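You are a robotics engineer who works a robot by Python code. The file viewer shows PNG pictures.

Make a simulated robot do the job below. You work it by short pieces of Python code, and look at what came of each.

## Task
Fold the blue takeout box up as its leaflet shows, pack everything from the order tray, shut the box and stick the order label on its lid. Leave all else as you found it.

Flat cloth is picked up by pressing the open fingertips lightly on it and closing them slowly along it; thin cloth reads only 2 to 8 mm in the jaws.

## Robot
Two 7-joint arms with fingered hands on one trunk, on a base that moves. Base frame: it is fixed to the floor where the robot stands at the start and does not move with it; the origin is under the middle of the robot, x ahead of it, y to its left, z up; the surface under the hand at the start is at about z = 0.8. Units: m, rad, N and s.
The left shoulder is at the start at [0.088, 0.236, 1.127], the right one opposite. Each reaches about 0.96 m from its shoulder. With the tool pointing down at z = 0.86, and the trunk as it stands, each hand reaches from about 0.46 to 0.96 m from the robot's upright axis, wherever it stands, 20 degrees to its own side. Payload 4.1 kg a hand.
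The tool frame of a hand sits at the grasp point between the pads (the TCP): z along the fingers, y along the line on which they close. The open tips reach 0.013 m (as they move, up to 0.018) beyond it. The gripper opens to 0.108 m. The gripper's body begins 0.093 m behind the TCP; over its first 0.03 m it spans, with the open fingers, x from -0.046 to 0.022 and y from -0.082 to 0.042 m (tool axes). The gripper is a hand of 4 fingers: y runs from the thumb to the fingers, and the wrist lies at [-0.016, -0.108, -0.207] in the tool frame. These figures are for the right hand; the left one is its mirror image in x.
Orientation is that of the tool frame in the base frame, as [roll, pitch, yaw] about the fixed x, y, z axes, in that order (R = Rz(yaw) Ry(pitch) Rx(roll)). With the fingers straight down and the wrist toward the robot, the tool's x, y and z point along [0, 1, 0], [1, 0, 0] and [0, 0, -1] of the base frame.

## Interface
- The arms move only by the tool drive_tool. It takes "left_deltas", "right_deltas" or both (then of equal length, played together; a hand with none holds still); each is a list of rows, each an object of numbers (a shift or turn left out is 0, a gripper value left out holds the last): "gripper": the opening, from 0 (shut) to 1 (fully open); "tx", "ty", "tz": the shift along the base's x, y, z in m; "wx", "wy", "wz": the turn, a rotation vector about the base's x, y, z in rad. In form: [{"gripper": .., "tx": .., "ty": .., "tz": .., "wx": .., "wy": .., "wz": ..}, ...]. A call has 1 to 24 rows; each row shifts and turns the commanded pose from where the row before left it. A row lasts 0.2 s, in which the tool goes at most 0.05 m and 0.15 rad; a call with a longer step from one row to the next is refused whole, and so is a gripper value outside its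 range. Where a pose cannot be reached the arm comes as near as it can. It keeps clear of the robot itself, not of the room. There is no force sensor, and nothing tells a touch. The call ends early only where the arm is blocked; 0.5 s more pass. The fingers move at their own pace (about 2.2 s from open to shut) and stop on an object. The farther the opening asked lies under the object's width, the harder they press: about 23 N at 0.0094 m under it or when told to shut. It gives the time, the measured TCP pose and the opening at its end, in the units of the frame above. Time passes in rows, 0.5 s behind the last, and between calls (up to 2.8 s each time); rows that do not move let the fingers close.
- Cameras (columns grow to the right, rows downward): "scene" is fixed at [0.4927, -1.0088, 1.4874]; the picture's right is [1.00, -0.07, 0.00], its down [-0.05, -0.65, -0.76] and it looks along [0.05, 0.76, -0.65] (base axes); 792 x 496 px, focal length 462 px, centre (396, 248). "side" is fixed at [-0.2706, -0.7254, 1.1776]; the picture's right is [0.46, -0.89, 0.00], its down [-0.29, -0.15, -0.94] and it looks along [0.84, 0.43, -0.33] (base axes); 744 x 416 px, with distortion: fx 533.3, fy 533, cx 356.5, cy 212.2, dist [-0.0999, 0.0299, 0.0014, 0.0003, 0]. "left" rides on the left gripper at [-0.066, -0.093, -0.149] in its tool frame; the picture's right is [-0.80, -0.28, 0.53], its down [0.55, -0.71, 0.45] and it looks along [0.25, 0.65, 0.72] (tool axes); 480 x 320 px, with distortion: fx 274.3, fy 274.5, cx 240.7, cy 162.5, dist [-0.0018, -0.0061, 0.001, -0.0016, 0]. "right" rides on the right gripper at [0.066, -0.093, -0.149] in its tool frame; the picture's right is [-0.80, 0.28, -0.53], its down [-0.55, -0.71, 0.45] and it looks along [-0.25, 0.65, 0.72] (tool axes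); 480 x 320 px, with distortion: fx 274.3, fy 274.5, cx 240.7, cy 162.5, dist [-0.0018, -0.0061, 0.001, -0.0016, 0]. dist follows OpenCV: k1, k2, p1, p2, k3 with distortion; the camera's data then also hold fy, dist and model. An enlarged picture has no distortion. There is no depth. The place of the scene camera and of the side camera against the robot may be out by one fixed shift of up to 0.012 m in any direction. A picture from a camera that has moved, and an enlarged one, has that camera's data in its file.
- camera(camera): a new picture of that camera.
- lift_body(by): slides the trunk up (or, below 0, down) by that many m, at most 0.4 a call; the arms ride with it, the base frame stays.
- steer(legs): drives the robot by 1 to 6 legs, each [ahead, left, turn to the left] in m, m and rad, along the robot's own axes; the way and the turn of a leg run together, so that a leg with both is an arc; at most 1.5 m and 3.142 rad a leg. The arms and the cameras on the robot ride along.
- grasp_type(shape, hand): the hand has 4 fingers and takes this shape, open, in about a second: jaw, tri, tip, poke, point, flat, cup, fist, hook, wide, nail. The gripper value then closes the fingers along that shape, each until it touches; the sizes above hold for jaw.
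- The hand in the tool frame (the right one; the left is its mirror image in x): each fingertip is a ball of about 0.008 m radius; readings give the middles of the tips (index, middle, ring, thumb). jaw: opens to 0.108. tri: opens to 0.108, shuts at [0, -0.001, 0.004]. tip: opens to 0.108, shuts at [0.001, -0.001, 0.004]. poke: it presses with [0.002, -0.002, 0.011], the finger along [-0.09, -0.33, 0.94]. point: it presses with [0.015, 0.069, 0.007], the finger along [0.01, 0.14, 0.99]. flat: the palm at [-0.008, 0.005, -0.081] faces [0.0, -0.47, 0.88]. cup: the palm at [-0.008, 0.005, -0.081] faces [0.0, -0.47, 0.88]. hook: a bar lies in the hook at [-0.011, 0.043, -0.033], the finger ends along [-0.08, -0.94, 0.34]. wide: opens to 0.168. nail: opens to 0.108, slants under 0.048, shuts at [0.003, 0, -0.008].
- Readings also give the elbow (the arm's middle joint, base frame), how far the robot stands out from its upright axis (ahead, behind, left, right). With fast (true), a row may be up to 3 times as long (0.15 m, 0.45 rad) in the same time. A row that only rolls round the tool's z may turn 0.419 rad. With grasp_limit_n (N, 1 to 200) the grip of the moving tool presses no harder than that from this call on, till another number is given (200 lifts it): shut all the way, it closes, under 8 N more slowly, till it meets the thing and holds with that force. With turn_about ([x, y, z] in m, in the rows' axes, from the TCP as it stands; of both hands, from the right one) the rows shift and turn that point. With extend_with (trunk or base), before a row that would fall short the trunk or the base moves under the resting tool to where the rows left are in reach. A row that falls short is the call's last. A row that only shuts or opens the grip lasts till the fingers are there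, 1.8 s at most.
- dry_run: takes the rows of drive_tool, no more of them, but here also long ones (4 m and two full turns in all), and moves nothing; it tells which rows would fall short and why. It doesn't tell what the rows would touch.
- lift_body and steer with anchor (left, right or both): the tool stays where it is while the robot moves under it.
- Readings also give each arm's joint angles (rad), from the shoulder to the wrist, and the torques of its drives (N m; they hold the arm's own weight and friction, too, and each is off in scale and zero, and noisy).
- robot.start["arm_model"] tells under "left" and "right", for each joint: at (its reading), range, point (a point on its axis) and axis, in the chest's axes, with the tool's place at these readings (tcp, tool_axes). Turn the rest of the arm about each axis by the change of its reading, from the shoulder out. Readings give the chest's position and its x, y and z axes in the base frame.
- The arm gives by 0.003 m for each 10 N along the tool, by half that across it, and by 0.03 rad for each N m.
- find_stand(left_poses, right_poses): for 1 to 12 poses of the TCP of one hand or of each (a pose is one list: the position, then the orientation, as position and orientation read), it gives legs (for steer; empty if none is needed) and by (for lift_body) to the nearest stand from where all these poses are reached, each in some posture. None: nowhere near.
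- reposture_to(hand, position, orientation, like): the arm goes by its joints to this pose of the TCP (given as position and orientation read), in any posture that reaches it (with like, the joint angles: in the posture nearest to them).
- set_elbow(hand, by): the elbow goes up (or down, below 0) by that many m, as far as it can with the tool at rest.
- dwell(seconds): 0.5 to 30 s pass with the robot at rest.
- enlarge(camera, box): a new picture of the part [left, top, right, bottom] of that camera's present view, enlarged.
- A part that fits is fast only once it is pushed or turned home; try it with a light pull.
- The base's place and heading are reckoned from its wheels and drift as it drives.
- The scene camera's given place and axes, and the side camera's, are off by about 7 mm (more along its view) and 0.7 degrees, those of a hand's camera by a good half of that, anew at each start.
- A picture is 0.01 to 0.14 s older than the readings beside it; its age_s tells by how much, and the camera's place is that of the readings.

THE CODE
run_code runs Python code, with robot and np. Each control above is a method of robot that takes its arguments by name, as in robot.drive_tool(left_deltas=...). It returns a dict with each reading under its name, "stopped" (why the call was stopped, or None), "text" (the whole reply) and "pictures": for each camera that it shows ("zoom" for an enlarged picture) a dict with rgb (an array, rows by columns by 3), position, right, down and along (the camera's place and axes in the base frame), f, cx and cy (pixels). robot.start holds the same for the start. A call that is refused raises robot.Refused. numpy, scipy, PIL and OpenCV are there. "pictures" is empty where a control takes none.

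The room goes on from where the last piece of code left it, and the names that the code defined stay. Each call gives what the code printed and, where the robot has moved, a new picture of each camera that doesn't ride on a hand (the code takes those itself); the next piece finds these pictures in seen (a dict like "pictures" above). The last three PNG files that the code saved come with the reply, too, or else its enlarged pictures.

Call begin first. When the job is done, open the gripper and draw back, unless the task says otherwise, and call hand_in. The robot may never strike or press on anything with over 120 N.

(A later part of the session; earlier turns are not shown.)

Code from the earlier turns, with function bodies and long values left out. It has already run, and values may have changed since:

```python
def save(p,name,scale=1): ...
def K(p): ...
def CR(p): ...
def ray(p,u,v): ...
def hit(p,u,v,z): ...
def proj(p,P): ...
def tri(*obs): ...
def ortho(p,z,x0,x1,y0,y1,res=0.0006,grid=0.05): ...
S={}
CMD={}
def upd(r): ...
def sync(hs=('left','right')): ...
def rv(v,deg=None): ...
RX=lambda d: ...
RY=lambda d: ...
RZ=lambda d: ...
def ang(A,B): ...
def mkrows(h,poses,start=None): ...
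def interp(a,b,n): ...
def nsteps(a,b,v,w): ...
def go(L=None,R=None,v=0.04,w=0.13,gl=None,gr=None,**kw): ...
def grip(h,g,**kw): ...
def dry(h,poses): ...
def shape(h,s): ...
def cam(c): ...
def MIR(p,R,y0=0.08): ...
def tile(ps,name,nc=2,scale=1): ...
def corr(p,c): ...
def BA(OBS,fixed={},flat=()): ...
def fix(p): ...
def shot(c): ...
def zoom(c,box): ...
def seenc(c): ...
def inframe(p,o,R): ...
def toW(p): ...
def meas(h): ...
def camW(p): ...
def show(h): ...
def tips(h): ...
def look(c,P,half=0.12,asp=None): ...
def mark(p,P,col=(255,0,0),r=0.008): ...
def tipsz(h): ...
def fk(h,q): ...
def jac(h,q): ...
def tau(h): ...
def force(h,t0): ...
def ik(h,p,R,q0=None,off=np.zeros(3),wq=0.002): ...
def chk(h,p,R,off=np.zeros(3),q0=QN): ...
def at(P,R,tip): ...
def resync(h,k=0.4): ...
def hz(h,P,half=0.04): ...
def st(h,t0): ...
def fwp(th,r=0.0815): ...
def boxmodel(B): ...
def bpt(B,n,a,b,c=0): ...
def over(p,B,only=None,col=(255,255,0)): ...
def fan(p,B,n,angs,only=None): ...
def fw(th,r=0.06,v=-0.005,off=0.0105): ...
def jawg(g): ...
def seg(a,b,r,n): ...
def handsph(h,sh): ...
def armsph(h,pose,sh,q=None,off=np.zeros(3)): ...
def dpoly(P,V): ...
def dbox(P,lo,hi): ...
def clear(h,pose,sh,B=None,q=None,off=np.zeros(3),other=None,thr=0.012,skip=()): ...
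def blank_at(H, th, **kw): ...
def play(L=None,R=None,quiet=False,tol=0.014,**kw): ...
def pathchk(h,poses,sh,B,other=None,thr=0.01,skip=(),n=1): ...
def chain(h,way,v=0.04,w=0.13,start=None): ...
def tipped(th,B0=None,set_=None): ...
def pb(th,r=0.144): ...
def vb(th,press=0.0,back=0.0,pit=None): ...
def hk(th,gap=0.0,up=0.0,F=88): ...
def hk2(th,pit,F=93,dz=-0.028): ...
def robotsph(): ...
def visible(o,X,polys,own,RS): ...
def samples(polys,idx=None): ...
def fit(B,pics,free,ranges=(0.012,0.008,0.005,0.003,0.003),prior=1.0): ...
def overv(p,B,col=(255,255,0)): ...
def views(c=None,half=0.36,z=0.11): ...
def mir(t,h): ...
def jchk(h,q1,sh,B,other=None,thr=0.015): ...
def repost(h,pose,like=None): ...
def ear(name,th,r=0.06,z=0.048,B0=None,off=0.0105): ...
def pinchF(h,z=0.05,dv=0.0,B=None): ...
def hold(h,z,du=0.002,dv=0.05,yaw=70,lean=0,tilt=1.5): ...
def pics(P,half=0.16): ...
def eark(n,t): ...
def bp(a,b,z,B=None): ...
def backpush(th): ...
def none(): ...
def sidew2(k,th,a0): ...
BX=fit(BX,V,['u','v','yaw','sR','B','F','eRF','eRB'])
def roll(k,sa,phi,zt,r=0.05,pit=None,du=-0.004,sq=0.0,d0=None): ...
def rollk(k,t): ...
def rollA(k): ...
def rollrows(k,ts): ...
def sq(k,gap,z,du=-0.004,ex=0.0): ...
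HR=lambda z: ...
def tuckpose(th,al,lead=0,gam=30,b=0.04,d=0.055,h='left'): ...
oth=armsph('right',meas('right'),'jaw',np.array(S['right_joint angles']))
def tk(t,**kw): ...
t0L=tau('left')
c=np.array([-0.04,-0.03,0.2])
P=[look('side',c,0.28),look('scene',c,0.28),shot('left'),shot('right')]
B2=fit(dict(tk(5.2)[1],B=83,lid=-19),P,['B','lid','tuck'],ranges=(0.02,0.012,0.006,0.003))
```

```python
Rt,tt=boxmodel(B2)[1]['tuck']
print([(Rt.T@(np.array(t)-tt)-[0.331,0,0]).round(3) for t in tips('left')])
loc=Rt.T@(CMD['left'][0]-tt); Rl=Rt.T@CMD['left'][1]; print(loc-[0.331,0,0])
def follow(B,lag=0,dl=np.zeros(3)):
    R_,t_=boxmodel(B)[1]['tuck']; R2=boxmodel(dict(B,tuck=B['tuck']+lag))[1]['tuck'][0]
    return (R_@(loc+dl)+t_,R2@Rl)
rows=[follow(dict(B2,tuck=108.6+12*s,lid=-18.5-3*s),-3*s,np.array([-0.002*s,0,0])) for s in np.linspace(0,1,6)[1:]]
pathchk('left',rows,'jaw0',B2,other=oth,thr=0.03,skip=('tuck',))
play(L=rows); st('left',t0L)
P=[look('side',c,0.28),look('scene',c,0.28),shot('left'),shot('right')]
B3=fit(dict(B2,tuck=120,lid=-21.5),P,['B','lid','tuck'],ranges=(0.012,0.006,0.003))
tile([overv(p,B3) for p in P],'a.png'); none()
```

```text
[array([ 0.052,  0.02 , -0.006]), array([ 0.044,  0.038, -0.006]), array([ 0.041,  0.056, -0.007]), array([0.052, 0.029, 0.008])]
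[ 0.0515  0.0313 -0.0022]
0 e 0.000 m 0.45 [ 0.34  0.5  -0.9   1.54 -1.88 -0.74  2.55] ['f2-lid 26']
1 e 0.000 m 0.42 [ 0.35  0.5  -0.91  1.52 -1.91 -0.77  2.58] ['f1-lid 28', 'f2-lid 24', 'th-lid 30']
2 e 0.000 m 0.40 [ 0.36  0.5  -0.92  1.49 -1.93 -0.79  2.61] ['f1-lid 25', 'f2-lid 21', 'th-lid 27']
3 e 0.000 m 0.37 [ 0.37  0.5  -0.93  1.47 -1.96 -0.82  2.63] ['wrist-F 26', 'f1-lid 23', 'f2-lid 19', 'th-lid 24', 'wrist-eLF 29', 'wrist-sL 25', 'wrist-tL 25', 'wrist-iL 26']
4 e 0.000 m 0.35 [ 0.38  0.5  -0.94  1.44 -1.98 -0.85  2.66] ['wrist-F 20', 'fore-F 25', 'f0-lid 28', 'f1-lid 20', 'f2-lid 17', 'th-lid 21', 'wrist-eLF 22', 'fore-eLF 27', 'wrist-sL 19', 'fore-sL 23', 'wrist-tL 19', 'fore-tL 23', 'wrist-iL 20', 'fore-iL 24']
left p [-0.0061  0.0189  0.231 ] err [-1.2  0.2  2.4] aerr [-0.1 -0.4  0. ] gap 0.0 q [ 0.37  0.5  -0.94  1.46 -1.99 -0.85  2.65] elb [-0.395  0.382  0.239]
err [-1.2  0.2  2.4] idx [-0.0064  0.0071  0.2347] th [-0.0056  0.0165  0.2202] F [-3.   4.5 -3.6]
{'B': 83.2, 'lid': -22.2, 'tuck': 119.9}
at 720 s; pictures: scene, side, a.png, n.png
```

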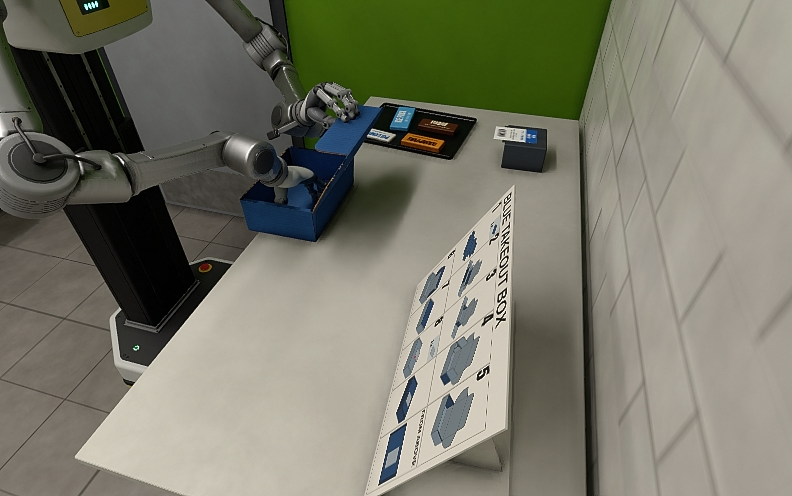

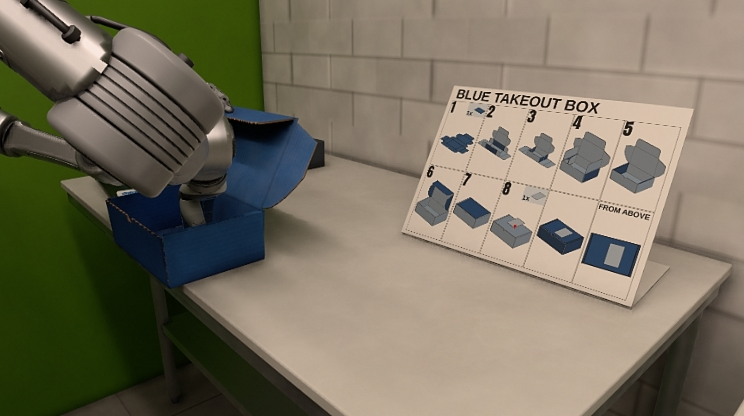

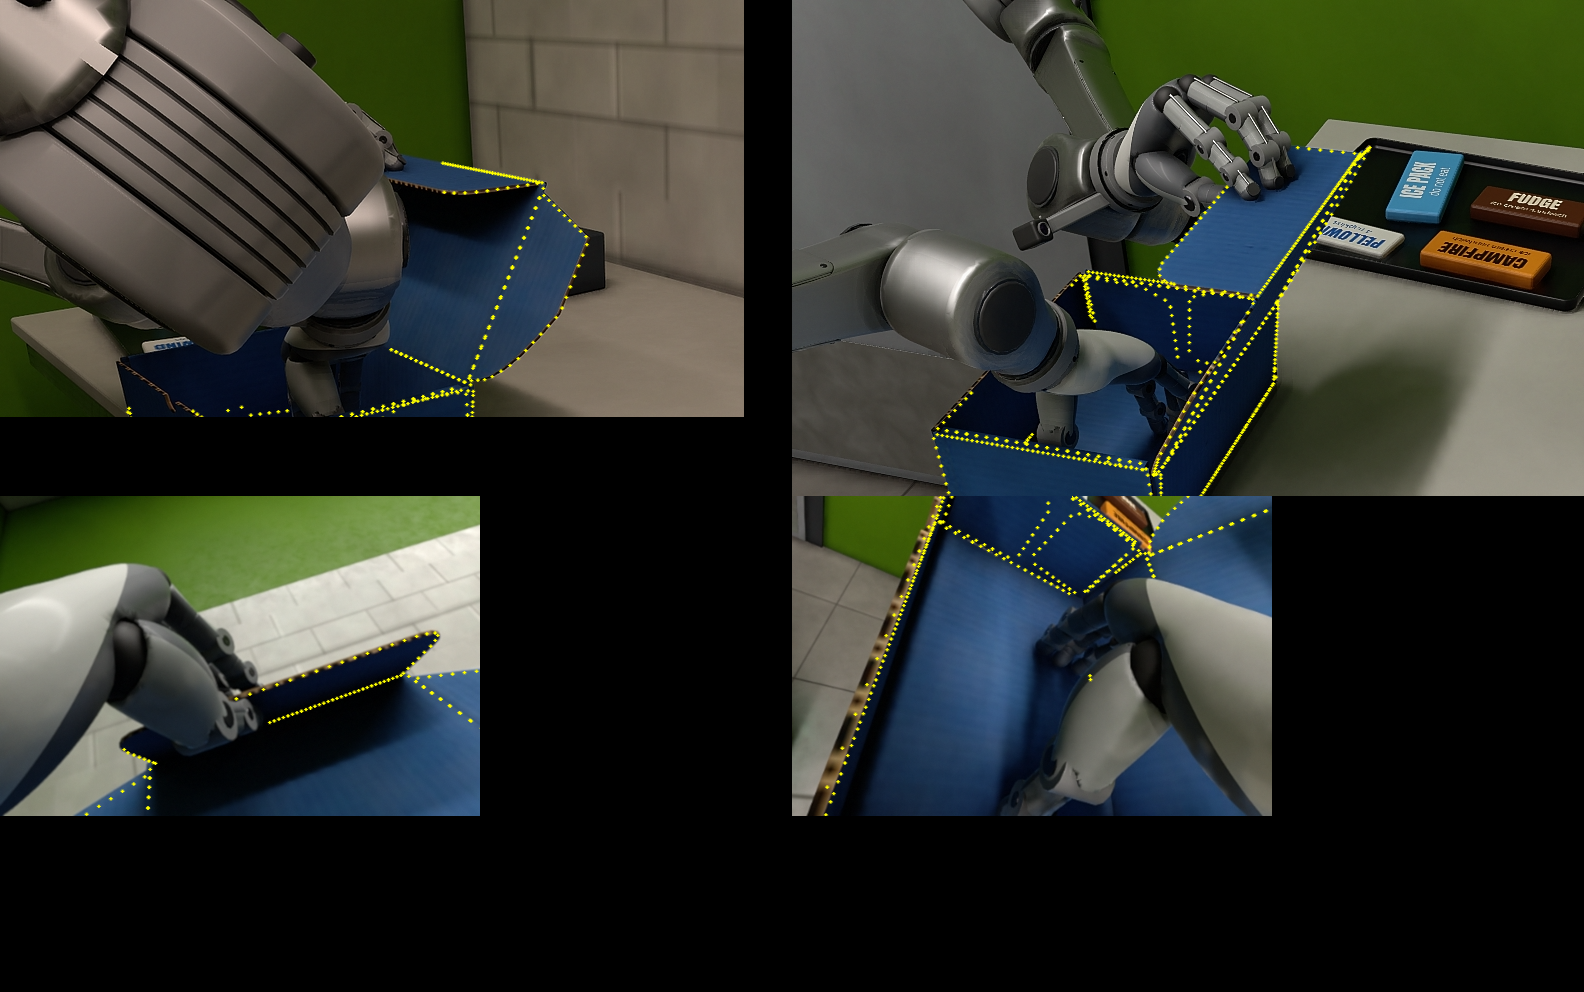

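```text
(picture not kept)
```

```python
rows=[follow(dict(B3,tuck=120-39*s,lid=-22+11*s,B=83.2+0.8*s),-3+3*s,np.array([-0.002,0,0])) for s in np.linspace(0,1,12)[1:]]
play(L=rows); grip('left',0.35)
pl=CMD['left']; w=chain('left',[(pl[0]-pl[1][:,2]*0.05,pl[1])],v=0.015); play(L=w)
P=[look('side',c,0.28),look('scene',c,0.28),shot('left'),shot('right')]
B4=fit(dict(B3,tuck=81,lid=-11,B=84),P,['u','v','yaw','B','lid','tuck'],ranges=(0.02,0.012,0.006,0.003))
tile([overv(p,B4) for p in P],'a.png'); none()
```

```text
left p [-0.0297  0.0188  0.265 ] err [0.1 0.2 0.4] aerr [ 0.  -0.  -0.2] gap 0.0 q [ 0.22  0.44 -0.82  1.89 -1.01 -0.59  1.68] elb [-0.451  0.364  0.213]
left p [-0.0298  0.0182  0.2646] err [-0.  -0.4  0. ] aerr [-0.1  0.1 -0.2] gap 0.0363 q [ 0.22  0.44 -0.82  1.89 -1.01 -0.59  1.68] elb [-0.451  0.364  0.213]
left p [-0.0651  0.0404  0.2916] err [ 1.   1.  -0.3] aerr [-0.1  0.1 -0.2] gap 0.0365 q [ 0.17  0.52 -0.84  2.07 -0.93 -0.66  1.59] elb [-0.471  0.393  0.217]
{'u': -0.1273, 'v': -0.0111, 'yaw': 0.3, 'B': 82.8, 'lid': -10.3, 'tuck': 87.2}
at 728 s; pictures: scene, side, a.png, n.png
```

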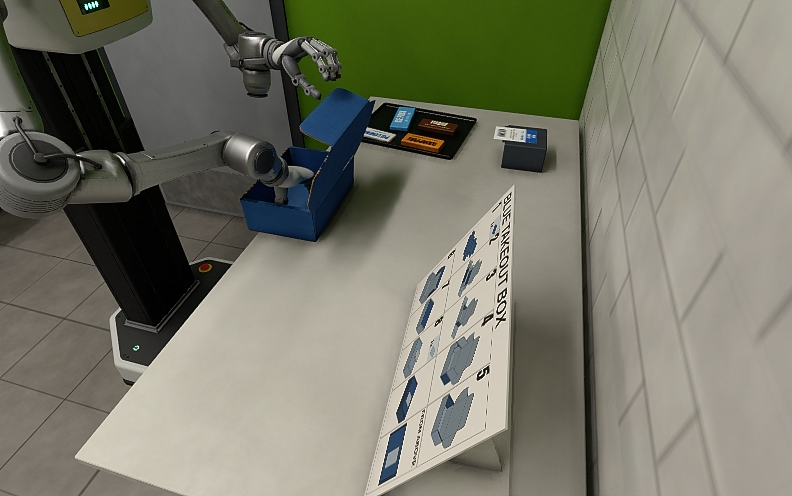

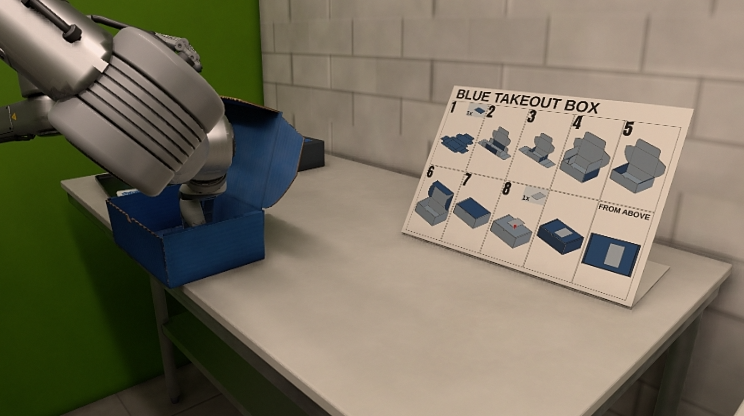

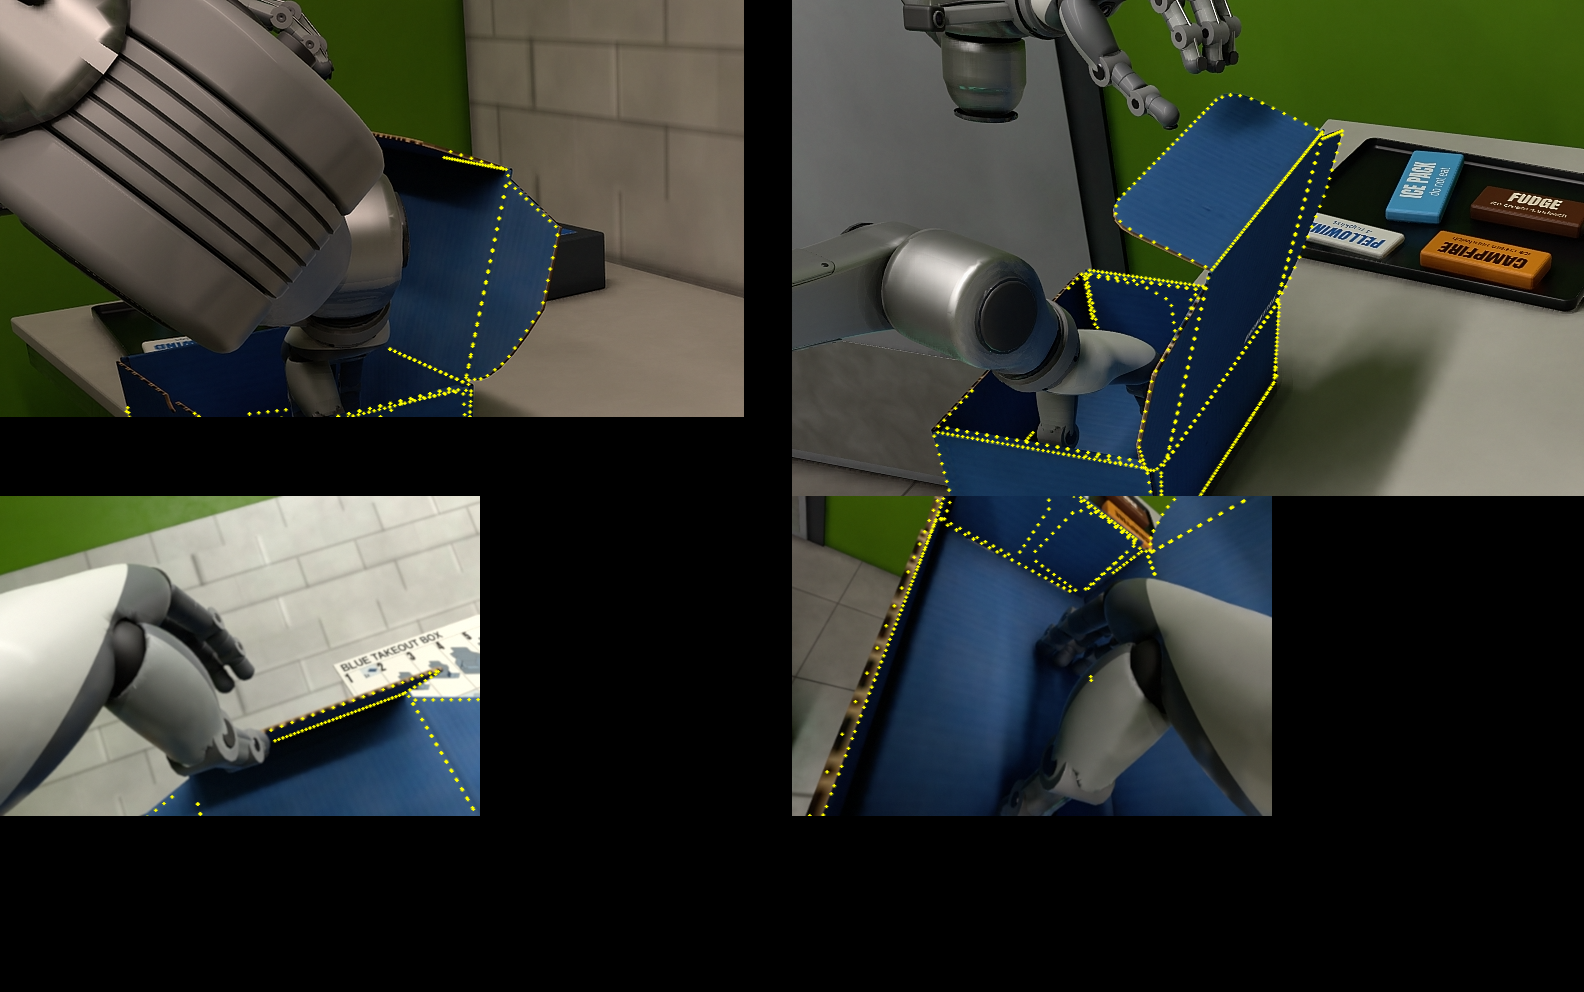

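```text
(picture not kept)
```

```python
BX.update(B=83.2,lid=-10.5,tuck=87,u=-0.1268,v=-0.0125,yaw=0.4)
def lidR(k,psi,gam=0,B=None):
    s=1 if k=='L' else -1; Rl=boxmodel(B or BX)[1]['lid'][0]; ea,eb,ec=Rl.T; p=np.radians(psi); g=np.radians(gam)
    z=np.cos(p)*(-ec)+np.sin(p)*s*eb; y=np.sin(p)*ec+np.cos(p)*s*eb
    z=np.cos(g)*z-np.sin(g)*ea
    return np.stack([np.cross(y,z),y,z],1)
def dust1(k,th,d=0.055,off=0.0102,a=0.245,psi=-85,gam=12,g=0.6,B=None):
    s=1 if k=='L' else -1; h='left' if s>0 else 'right'; B=dict(B or BX,**{'d'+k:th})
    return at(bpt(B,'d'+k,a,s*(0.114+d),-off),lidR(k,psi,gam,B),mir(jawg(g)[1],h)),B
def dust2(k,db,cth=0.047,a=0.262,psi=-95,gam=12,g=0.4,B=None):
    s=1 if k=='L' else -1; h='left' if s>0 else 'right'; B=B or BX
    return at(bpt(B,'lid',a,s*(0.114+db),cth),lidR(k,psi,gam,B),mir(jawg(g)[3],h))
q=np.array([0.4,1.0,-1.3,1.5,-0.2,1.0,1.5])
for th,d,off in((0,0.11,0.025),(0,0.055,0.02),(30,0.055,0.0102),(60,0.055,0.0102),(95,0.055,0.0102)):
    ps,B=dust1('L',th,d,off); q=chk('left',*ps,q0=q); print('   ',ps[0].round(3),clear('left',ps,'jaw',B,q,other=oth,thr=0.03,skip=('dL',)))
Rl,tl=boxmodel(BX)[1]['lid']
for db in (0.06,0.03,0,-0.025):
    ps=dust2('L',db); q=chk('left',*ps,q0=q); print('   ',[(Rl.T@(ps[0]+ps[1]@mir(t,'left')-tl)).round(3) for t in jawg(0.4)],clear('left',ps,'jaw',BX,q,other=oth,thr=0.02,skip=('dL','lid')))
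```

```text
left e 0.0000 m 0.73 [ 0.48  1.09 -1.16  1.65  0.38  0.24  2.27] elb [-0.41  0.54  0.39] wr [-0.14  0.41  0.24]
    [-0.023  0.21   0.173] []
left e 0.0000 m 0.75 [ 0.45  1.   -1.1   1.73  0.34  0.08  2.26] elb [-0.41  0.52  0.36] wr [-0.14  0.35  0.24]
    [-0.028  0.155  0.175] []
left e 0.0000 m 0.66 [ 0.34  1.03 -1.02  1.86  0.29  0.02  2.25] elb [-0.44  0.54  0.36] wr [-0.18  0.35  0.25]
    [-0.065  0.153  0.186] []
left e 0.0000 m 0.57 [ 0.28  1.02 -0.97  1.94  0.25 -0.05  2.25] elb [-0.46  0.54  0.35] wr [-0.2   0.33  0.26]
    [-0.087  0.136  0.193] []
left e 0.0000 m 0.52 [ 0.25  0.96 -0.95  2.    0.2  -0.15  2.25] elb [-0.46  0.52  0.33] wr [-0.21  0.3   0.26]
    [-0.1    0.105  0.197] ['f0-lid 25', 'f1-lid 25', 'f2-lid 28']
left e 0.0000 m 0.55 [ 0.62  1.02 -1.3   1.53  0.22  0.41  2.45] elb [-0.36  0.52  0.39] wr [-0.1   0.38  0.23]
    [array([ 0.273,  0.165, -0.013]), array([ 0.254,  0.169, -0.013]), array([ 0.237,  0.177, -0.014]), array([0.262, 0.174, 0.047])] []
left e 0.0000 m 0.56 [ 0.62  0.98 -1.28  1.56  0.21  0.33  2.45] elb [-0.36  0.51  0.38] wr [-0.1   0.35  0.23]
    [array([ 0.273,  0.135, -0.013]), array([ 0.254,  0.139, -0.013]), array([ 0.237,  0.147, -0.014]), array([0.262, 0.144, 0.047])] []
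left e 0.0000 m 0.56 [ 0.62  0.93 -1.27  1.59  0.2   0.27  2.44] elb [-0.35  0.5   0.37] wr [-0.1   0.32  0.23]
    [array([ 0.273,  0.105, -0.013]), array([ 0.254,  0.109, -0.013]), array([ 0.237,  0.117, -0.014]), array([0.262, 0.114, 0.047])] []
left e 0.0000 m 0.56 [ 0.63  0.89 -1.26  1.6   0.19  0.21  2.44] elb [-0.35  0.49  0.36] wr [-0.1   0.29  0.23]
    [array([ 0.273,  0.08 , -0.013]), array([ 0.254,  0.084, -0.013]), array([ 0.237,  0.092, -0.014]), array([0.262, 0.089, 0.047])] []
at 728 s; pictures: none, as the robot has not moved
```

```python
for psi,gam in ((-100,0),(-100,12),(-105,-5)):
  for q0 in ([0.4,0.6,-1.0,1.6,0.0,0.6,2.2],[0.4,1.0,-1.3,1.5,-0.2,1.0,1.5]):
    q=np.array(q0); print(psi,gam)
    for th,d,off in((0,0.11,0.025),(95,0.055,0.0102)):
        ps,B=dust1('L',th,d,off,psi=psi,gam=gam); q=chk('left',*ps,q0=q); cl=clear('left',ps,'jaw',B,q,other=oth,thr=0.03,skip=('dL',))
        if cl: print(cl)
```

```text
-100 0
left e 0.0000 m 0.40 [ 0.51  0.92 -1.15  1.21  0.11  0.83  2.6 ] elb [-0.38  0.5   0.35] wr [-0.1   0.45  0.18]
left e 0.0000 m 0.45 [ 0.33  0.93 -1.03  1.67  0.02  0.44  2.55] elb [-0.44  0.51  0.33] wr [-0.17  0.34  0.2 ]
['f0-lid 24', 'f1-lid 22', 'f2-lid 23']
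-100 0
left e 0.0000 m 0.55 [ 0.6   0.97 -1.35  1.26  0.34  0.82  2.45] elb [-0.37  0.51  0.37] wr [-0.1   0.45  0.18]
left e 0.0000 m 0.66 [ 0.4   0.98 -1.15  1.72  0.28  0.42  2.34] elb [-0.42  0.52  0.35] wr [-0.17  0.34  0.2 ]
['f0-lid 24', 'f1-lid 22', 'f2-lid 23']
-100 12
left e 0.0000 m 0.39 [ 0.59  1.   -1.24  1.28  0.01  0.72  2.62] elb [-0.37  0.52  0.38] wr [-0.08  0.44  0.22]
left e 0.0000 m 0.38 [ 0.46  1.02 -1.15  1.72 -0.09  0.34  2.62] elb [-0.41  0.53  0.37] wr [-0.16  0.34  0.24]
['f0-lid 23', 'f1-lid 22', 'f2-lid 24']
-100 12
left e 0.0000 m 0.54 [ 0.69  1.04 -1.43  1.33  0.24  0.71  2.46] elb [-0.35  0.52  0.41] wr [-0.08  0.44  0.22]
left e 0.0000 m 0.59 [ 0.52  1.06 -1.25  1.78  0.16  0.3   2.41] elb [-0.4   0.53  0.39] wr [-0.16  0.34  0.24]
['f0-lid 23', 'f1-lid 22', 'f2-lid 24']
-105 -5
left e 0.0000 m 0.36 [ 0.53  0.85 -1.18  1.05  0.13  1.03  2.64] elb [-0.37  0.48  0.33] wr [-0.08  0.45  0.15]
left e 0.0000 m 0.42 [ 0.35  0.89 -1.06  1.56  0.05  0.62  2.58] elb [-0.43  0.5   0.32] wr [-0.16  0.35  0.18]
['f0-lid 22', 'f1-lid 20', 'f2-lid 22']
-105 -5
left e 0.0000 m 0.47 [ 0.62  0.89 -1.37  1.09  0.33  1.02  2.53] elb [-0.35  0.49  0.36] wr [-0.08  0.45  0.15]
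left e 0.0000 m 0.61 [ 0.44  0.94 -1.21  1.61  0.29  0.61  2.39] elb [-0.41  0.51  0.34] wr [-0.16  0.35  0.18]
['f0-lid 22', 'f1-lid 20', 'f2-lid 22']
at 728 s; pictures: none, as the robot has not moved
```

```python
pl=CMD['left']
w=chain('left',[(np.array([-0.09,0.12,0.32]),pl[1]),(np.array([-0.06,0.27,0.31]),pl[1])]); pathchk('left',w,'jaw',BX,other=oth,thr=0.02); play(L=w)
D1=lambda k,th,d=0.055,off=0.0102:dust1(k,th,d,off,psi=-98,gam=8)
ps=D1('L',0,0.15,0.025)[0]; PL=(ps[0]+np.array([-0.02,0.03,0.05]),ps[1])
q=chk('left',*PL,q0=np.array([0.6,1.0,-1.35,1.3,0.3,0.75,2.4]))
ok=jchk('left',q,'jaw',BX,other=oth,thr=0.025); print(ok)
if ok:
    repost('left',PL,q); grip('left',0.6)
    w=chain('left',[D1('L',0,0.12,0.025)[0],D1('L',0,0.055,0.024)[0]],v=0.02); pathchk('left',w,'jaw',BX,other=oth,thr=0.012)
    play(L=w); t0L=tau('left')
    tile(pics(bp(0.09,0.12,0.16),0.16),'a.png'); none()
```

```text
6 e 0.000 m 0.49 [-0.12  0.78 -0.26  2.02 -0.82 -0.11  1.77] []
left p [-0.0597  0.2702  0.3087] err [ 0.3  0.2 -1.3] aerr [-0.2  0.1 -0.1] gap 0.0365 q [-0.13  0.78 -0.25  2.02 -0.85 -0.1   1.81] elb [-0.577  0.49   0.275]
left e 0.0000 m 0.51 [ 0.63  1.21 -1.36  1.42  0.27  0.79  2.5 ] elb [-0.39  0.56  0.45] wr [-0.12  0.51  0.26]
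0.42 [-0.0734  0.1706  0.2268] ['f1-dL 22', 'f2-dL 11']
0.5 [-0.0763  0.1711  0.2166] ['f1-dL 12', 'f2-dL 2']
0.58 [-0.0771  0.1778  0.2092] ['f0-dL 18', 'f1-dL 6', 'f2-dL 0']
0.67 [-0.0753  0.1904  0.2049] ['f0-dL 11', 'f1-dL 4', 'f2-dL 2']
0.75 [-0.0708  0.2084  0.2038] ['f0-dL 10', 'f1-dL 10', 'f2-dL 17']
False
at 733 s; pictures: scene, side
```

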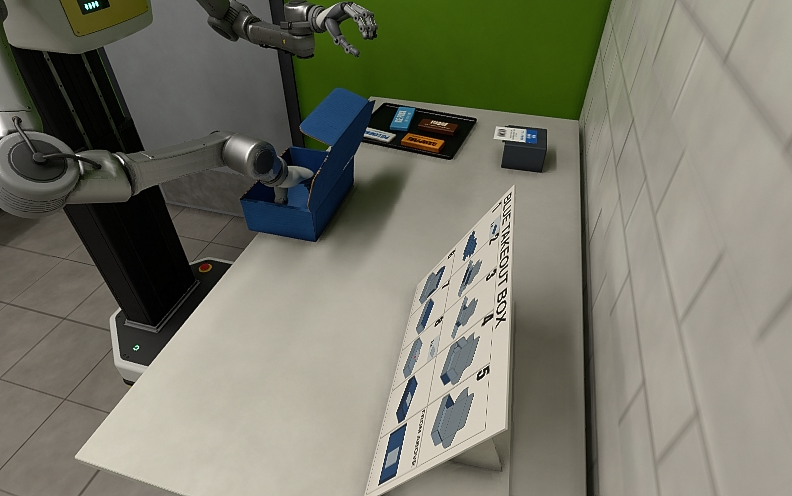

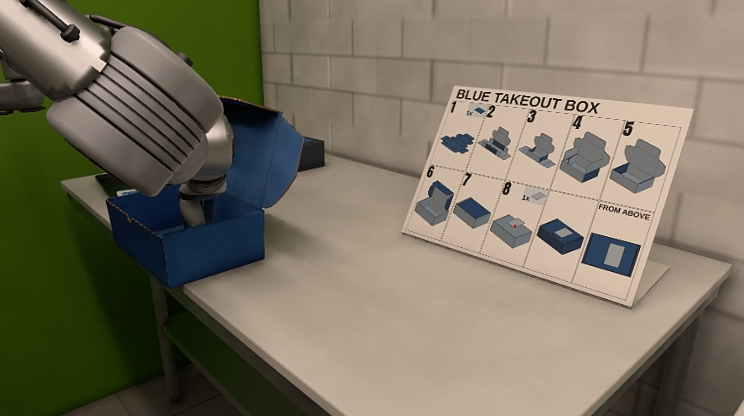

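```python
play(L=chain('left',[(np.array([-0.07,0.35,0.32]),CMD['left'][1])]))
PL=(ps[0]+np.array([-0.03,0.09,0.11]),ps[1])
q=chk('left',*PL,q0=np.array([0.6,1.0,-1.35,1.3,0.3,0.75,2.4]))
ok=jchk('left',q,'jaw',BX,other=oth,thr=0.03); print(ok)
if ok:
    repost('left',PL,q); grip('left',0.6)
    w=chain('left',[D1('L',0,0.13,0.025)[0],D1('L',0,0.055,0.024)[0]],v=0.02); pathchk('left',w,'jaw',BX,other=oth,thr=0.012)
    play(L=w); t0L=tau('left')
    tile(pics(bp(0.09,0.12,0.16),0.16),'a.png'); none()
```

```text
left p [-0.0669  0.3489  0.3187] err [ 3.1 -1.1 -1.3] aerr [-0.2  0.1 -0.3] gap 0.0365 q [-0.21  0.8  -0.05  1.95 -0.75  0.11  1.78] elb [-0.605  0.495  0.289]
left e 0.0000 m 0.42 [ 0.66  1.36 -1.36  1.43  0.26  0.9   2.58] elb [-0.42  0.58  0.49] wr [-0.13  0.57  0.32]
True
left p [-0.0517  0.3504  0.2827] err [ 1.2 -0.  -0.1] aerr [-0.2  0.2  0.1] gap 0.0365 q [ 0.63  1.36 -1.32  1.45  0.24  0.9   2.6 ] elb [-0.417  0.58   0.496]
left p [-0.0519  0.3501  0.2824] err [ 1.1 -0.4 -0.4] aerr [-0.1 -0.1 -0. ] gap 0.0652 q [ 0.62  1.36 -1.32  1.45  0.24  0.89  2.59] elb [-0.417  0.58   0.496]
11 e 0.000 m 0.55 [ 0.61  0.97 -1.3   1.44  0.22  0.54  2.46] []
left p [-0.0228  0.165   0.1711] err [ 0.4 -0.5 -2. ] aerr [-0.1 -0.1 -0. ] gap 0.0653 q [ 0.6   0.98 -1.3   1.45  0.23  0.54  2.44] elb [-0.364  0.513  0.374]
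at 744 s; pictures: scene, side, a.png, n.png
```

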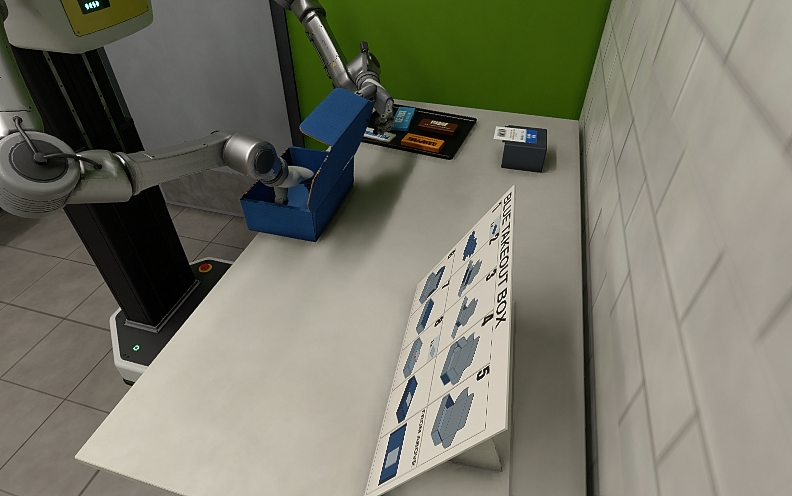

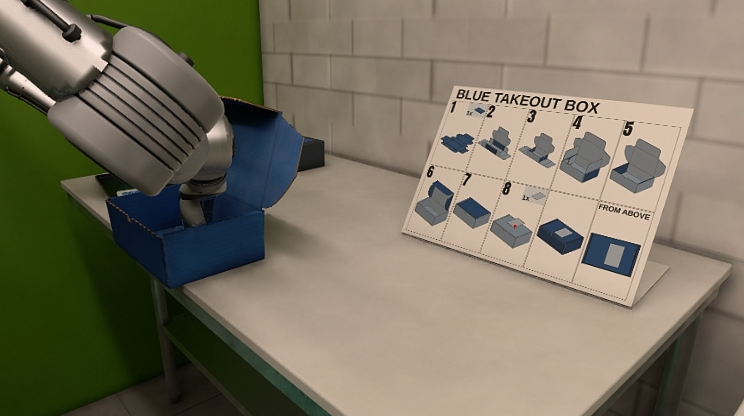

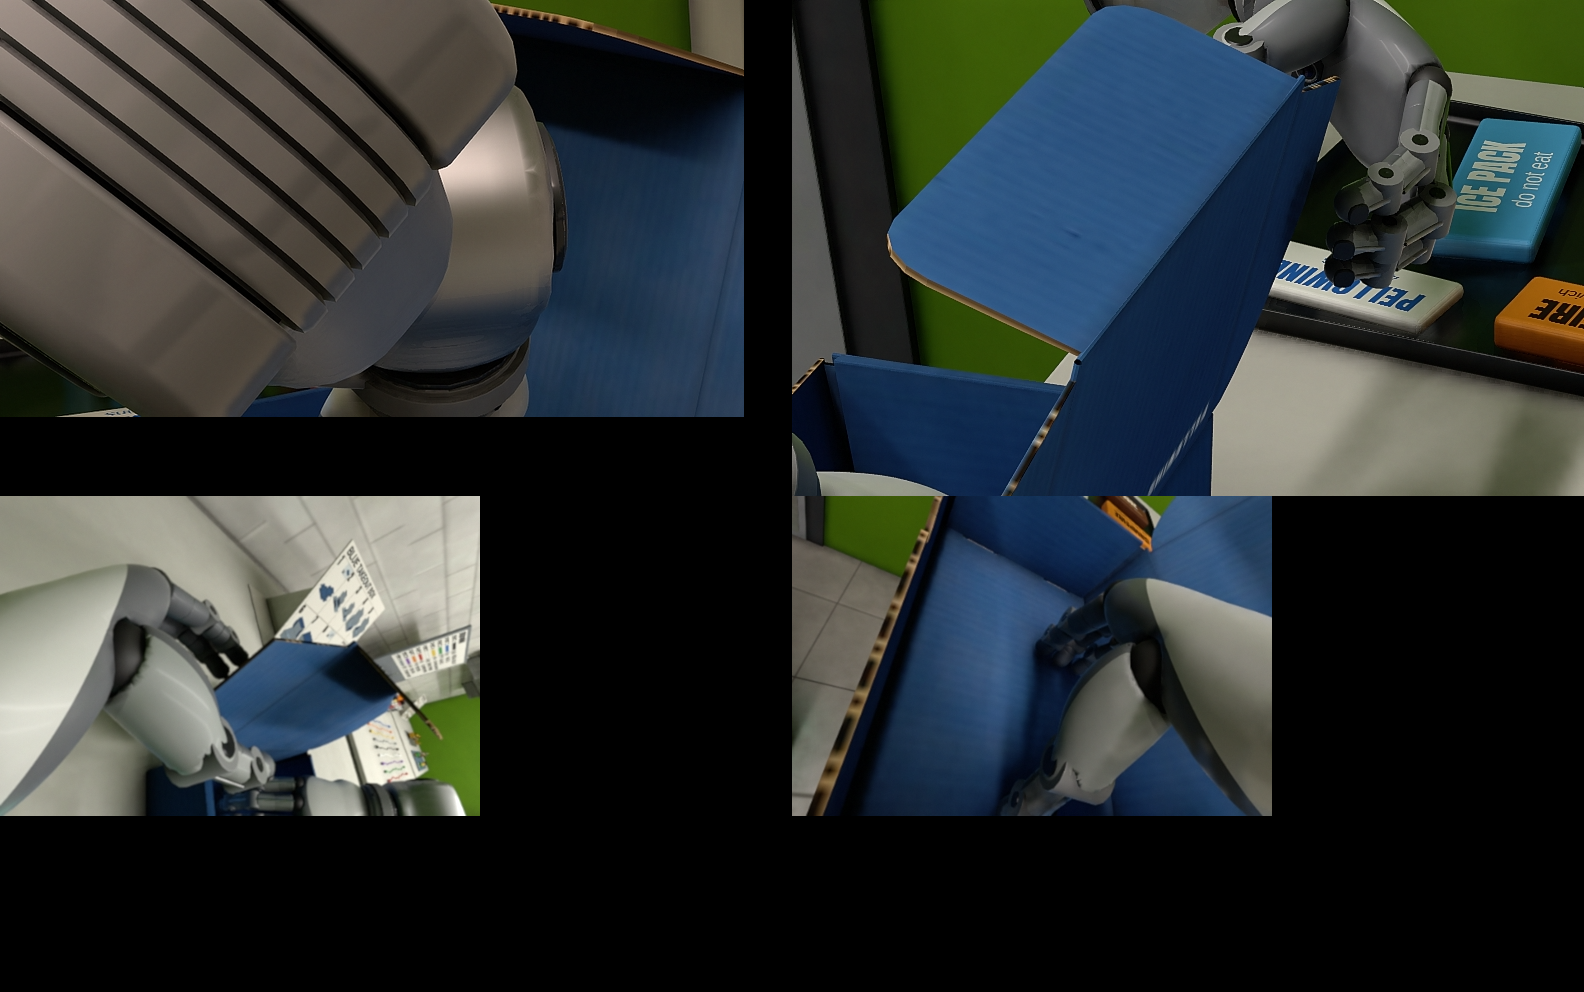

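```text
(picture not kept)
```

```python
play(L=chain('left',[D1('L',th,0.058)[0] for th in (0,15,30,45)],v=0.007)); st('left',t0L)
P=[look('side',c,0.28),look('scene',c,0.28),shot('left'),shot('right')]
B2=fit(dict(BX,dL=35,lid=-5),P,['B','lid','tuck','dL'],ranges=(0.02,0.012,0.006,0.003))
tile([overv(p,B2) for p in P],'a.png'); none()
```

```text
left p [-0.0766  0.1594  0.192 ] err [1.8 1.1 1.7] aerr [0.1 0.  0.2] gap 0.0659 q [ 0.48  1.07 -1.21  1.69  0.22  0.41  2.39] elb [-0.405  0.541  0.385]
err [1.8 1.1 1.7] idx [-0.0377  0.1484  0.1885] th [-0.117   0.1624  0.2003] F [-4.6 -0.4  0.2]
{'B': 90.8, 'lid': -15.4, 'tuck': 90.4, 'dL': -140.9}
at 749 s; pictures: scene, side, a.png, n.png
```

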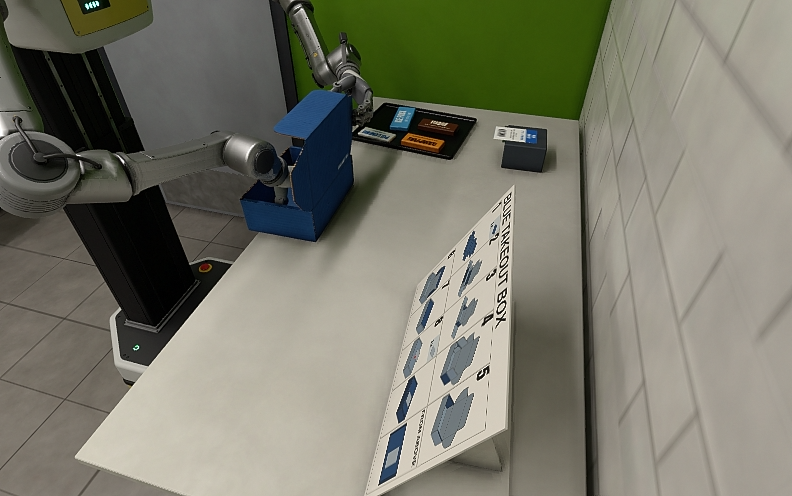

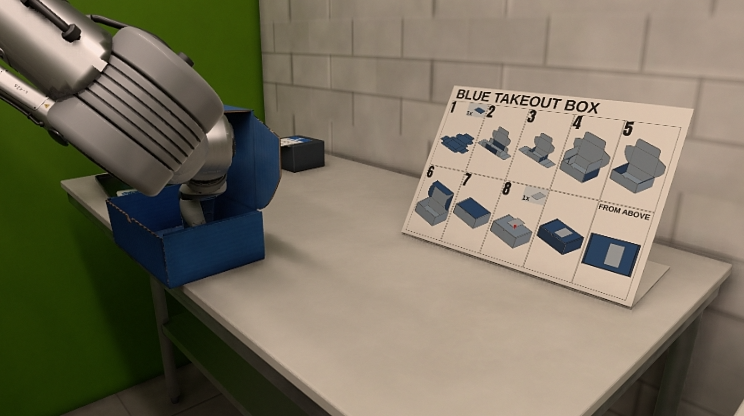

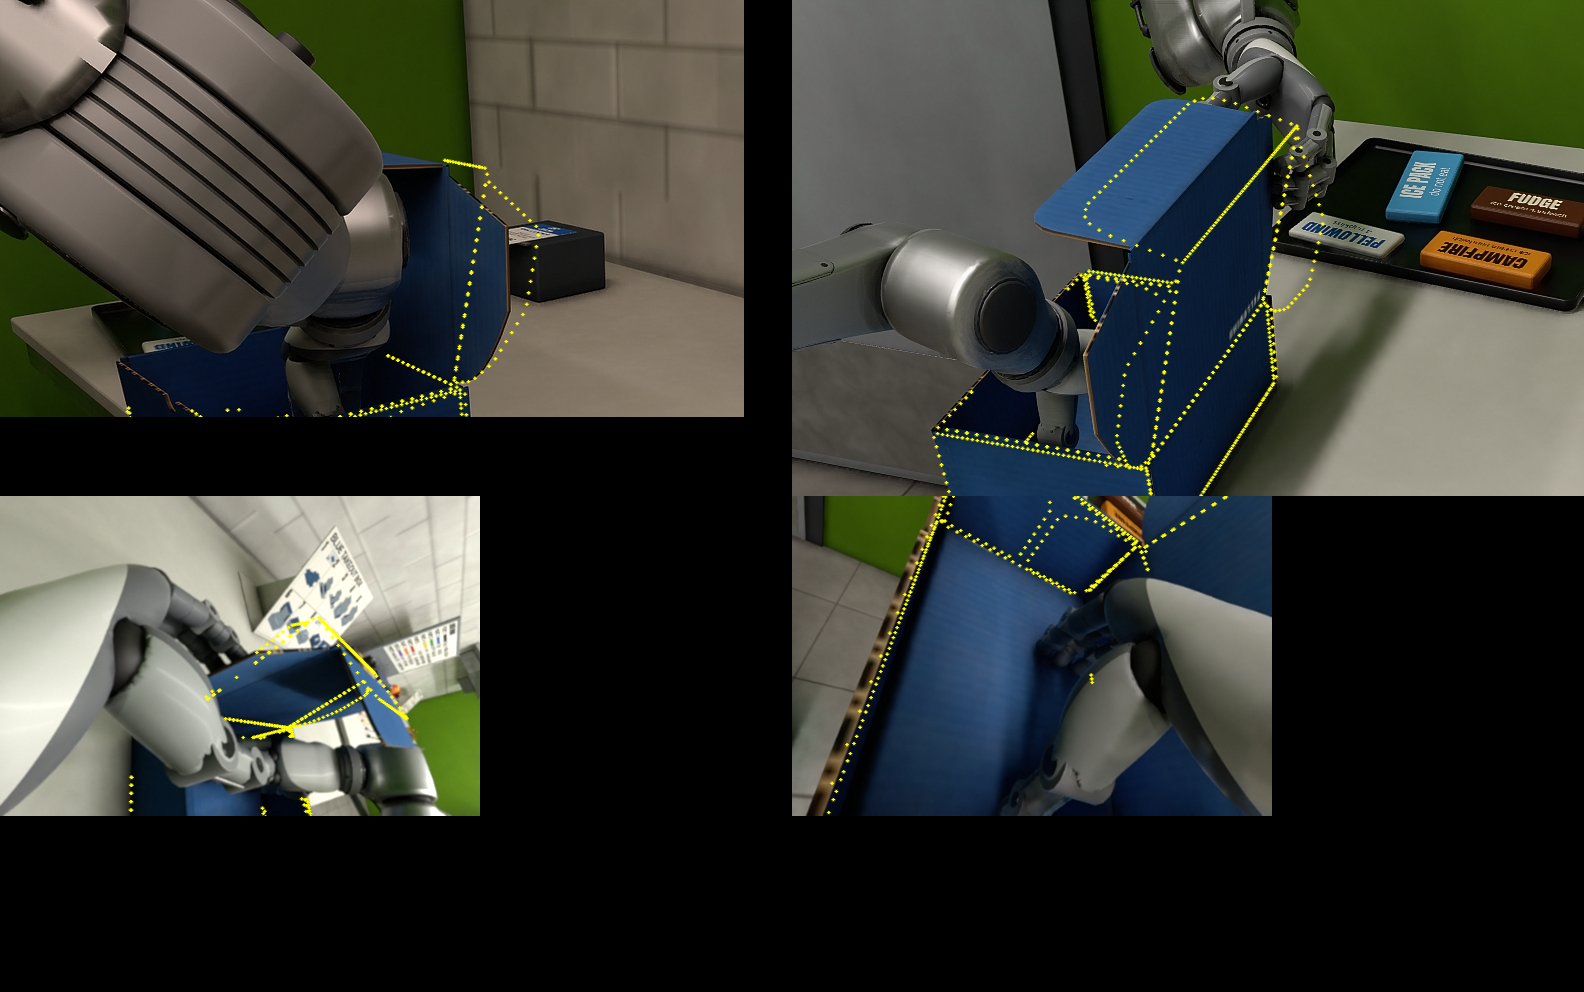

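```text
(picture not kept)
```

```python
B2=fit(dict(BX,dL=10,lid=1,B=90),P,['B','lid','tuck','dL'],ranges=(0.01,0.006,0.003),prior=3)
tile([overv(p,B2) for p in P],'a.png'); none()
def loc_in(B,n,X):
    R_,t_=boxmodel(B)[1][n]; return (np.array(X)-t_)@R_
print(loc_in(B2,'dL',tips('left')).round(3))
```

```text
{'B': 88.1, 'lid': 0.5, 'tuck': 84.9, 'dL': 23.3}
[[ 0.271  0.156 -0.019]
 [ 0.253  0.161 -0.017]
 [ 0.236  0.167 -0.018]
 [ 0.281  0.201  0.048]]
at 749 s; pictures: a.png, n.png
```

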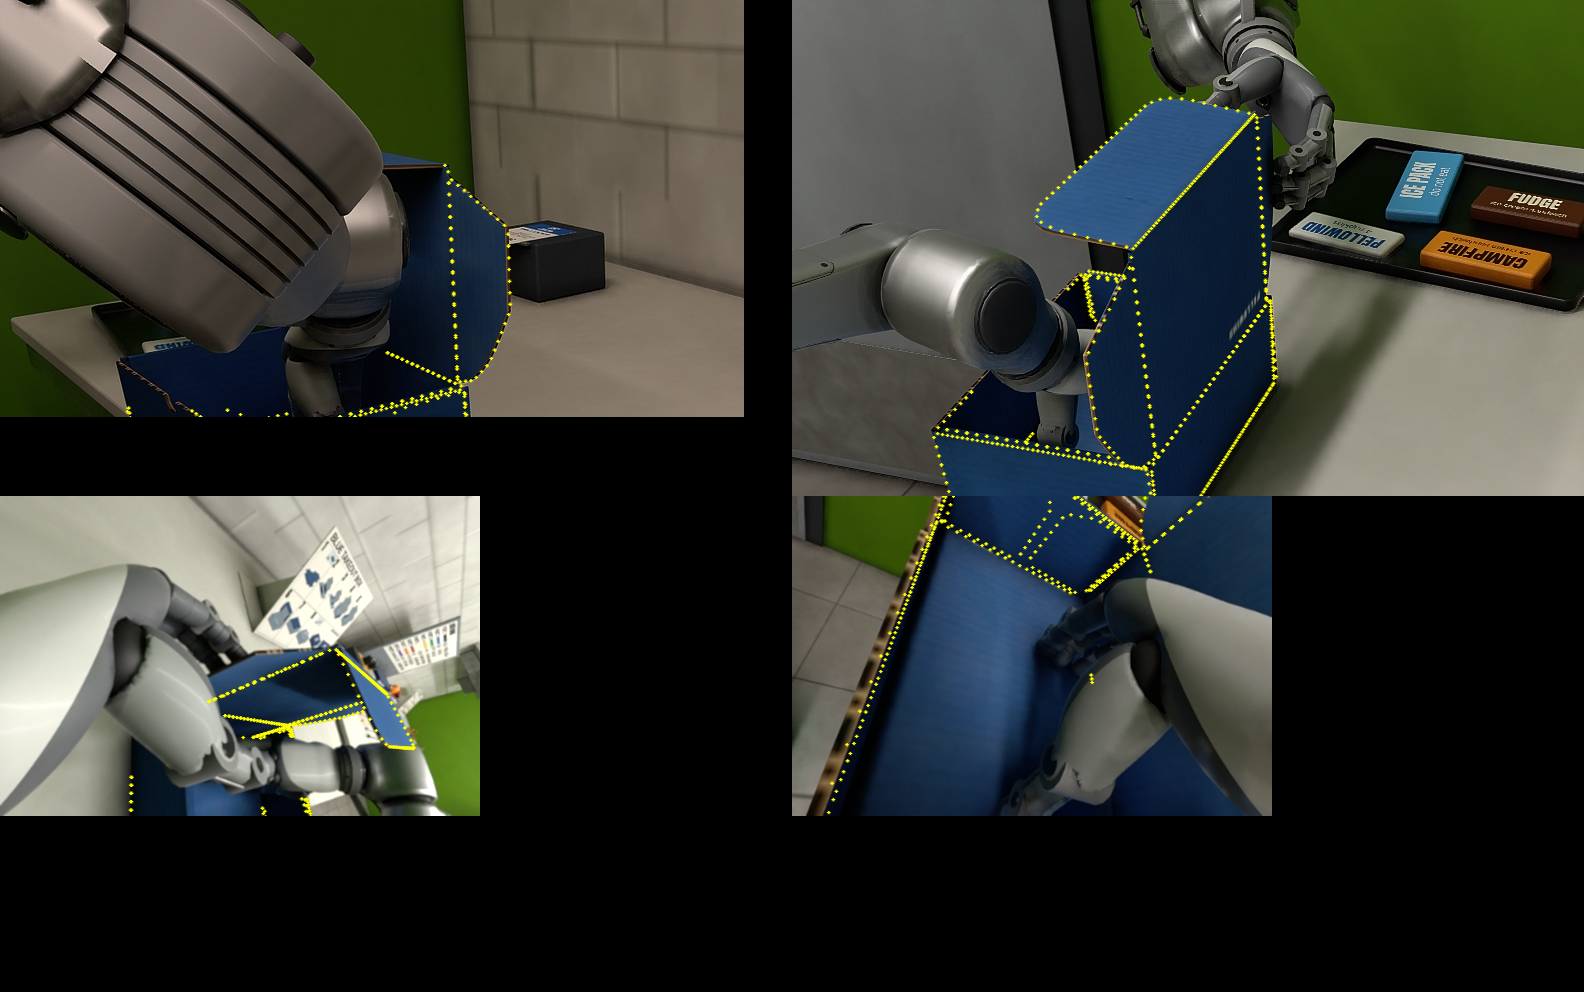

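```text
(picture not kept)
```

```python
BX.update(B=88.3,lid=2.5,tuck=85)
w=chain('left',[D1('L',th,0.058)[0] for th in (20,35,50,62)],v=0.007,w=0.05)
pathchk('left',w,'jaw',BX,other=oth,thr=0.012,skip=('dL',))
play(L=w); st('left',t0L)
P=[look('side',c,0.28),look('scene',c,0.28),shot('left'),shot('right')]
B2=fit(dict(BX,dL=55,lid=4),P,['B','lid','tuck'],ranges=(0.012,0.006,0.003),prior=3)
print(loc_in(B2,'lid',tips('left')).round(3))
tile([overv(p,B2) for p in P],'a.png'); none()
```

```text
14 e 0.000 m 0.79 [ 0.21  0.96 -0.99  1.72  0.14  0.46  2.02] []
left p [-0.1279  0.1476  0.1707] err [ 1.2  1.6 -1. ] aerr [ 0.  -0.2  0.4] gap 0.0658 q [ 0.21  0.96 -0.98  1.73  0.15  0.46  2.  ] elb [-0.473  0.525  0.326]
err [ 1.2  1.6 -1. ] idx [-0.0898  0.1366  0.1796] th [-0.1689  0.1504  0.1659] F [-7.8 -4.  -1. ]
{'B': 90.0, 'lid': 5.2, 'tuck': 83.8}
[[0.266 0.149 0.037]
 [0.247 0.153 0.037]
 [0.23  0.159 0.036]
 [0.259 0.163 0.117]]
at 755 s; pictures: scene, side, a.png, n.png
```

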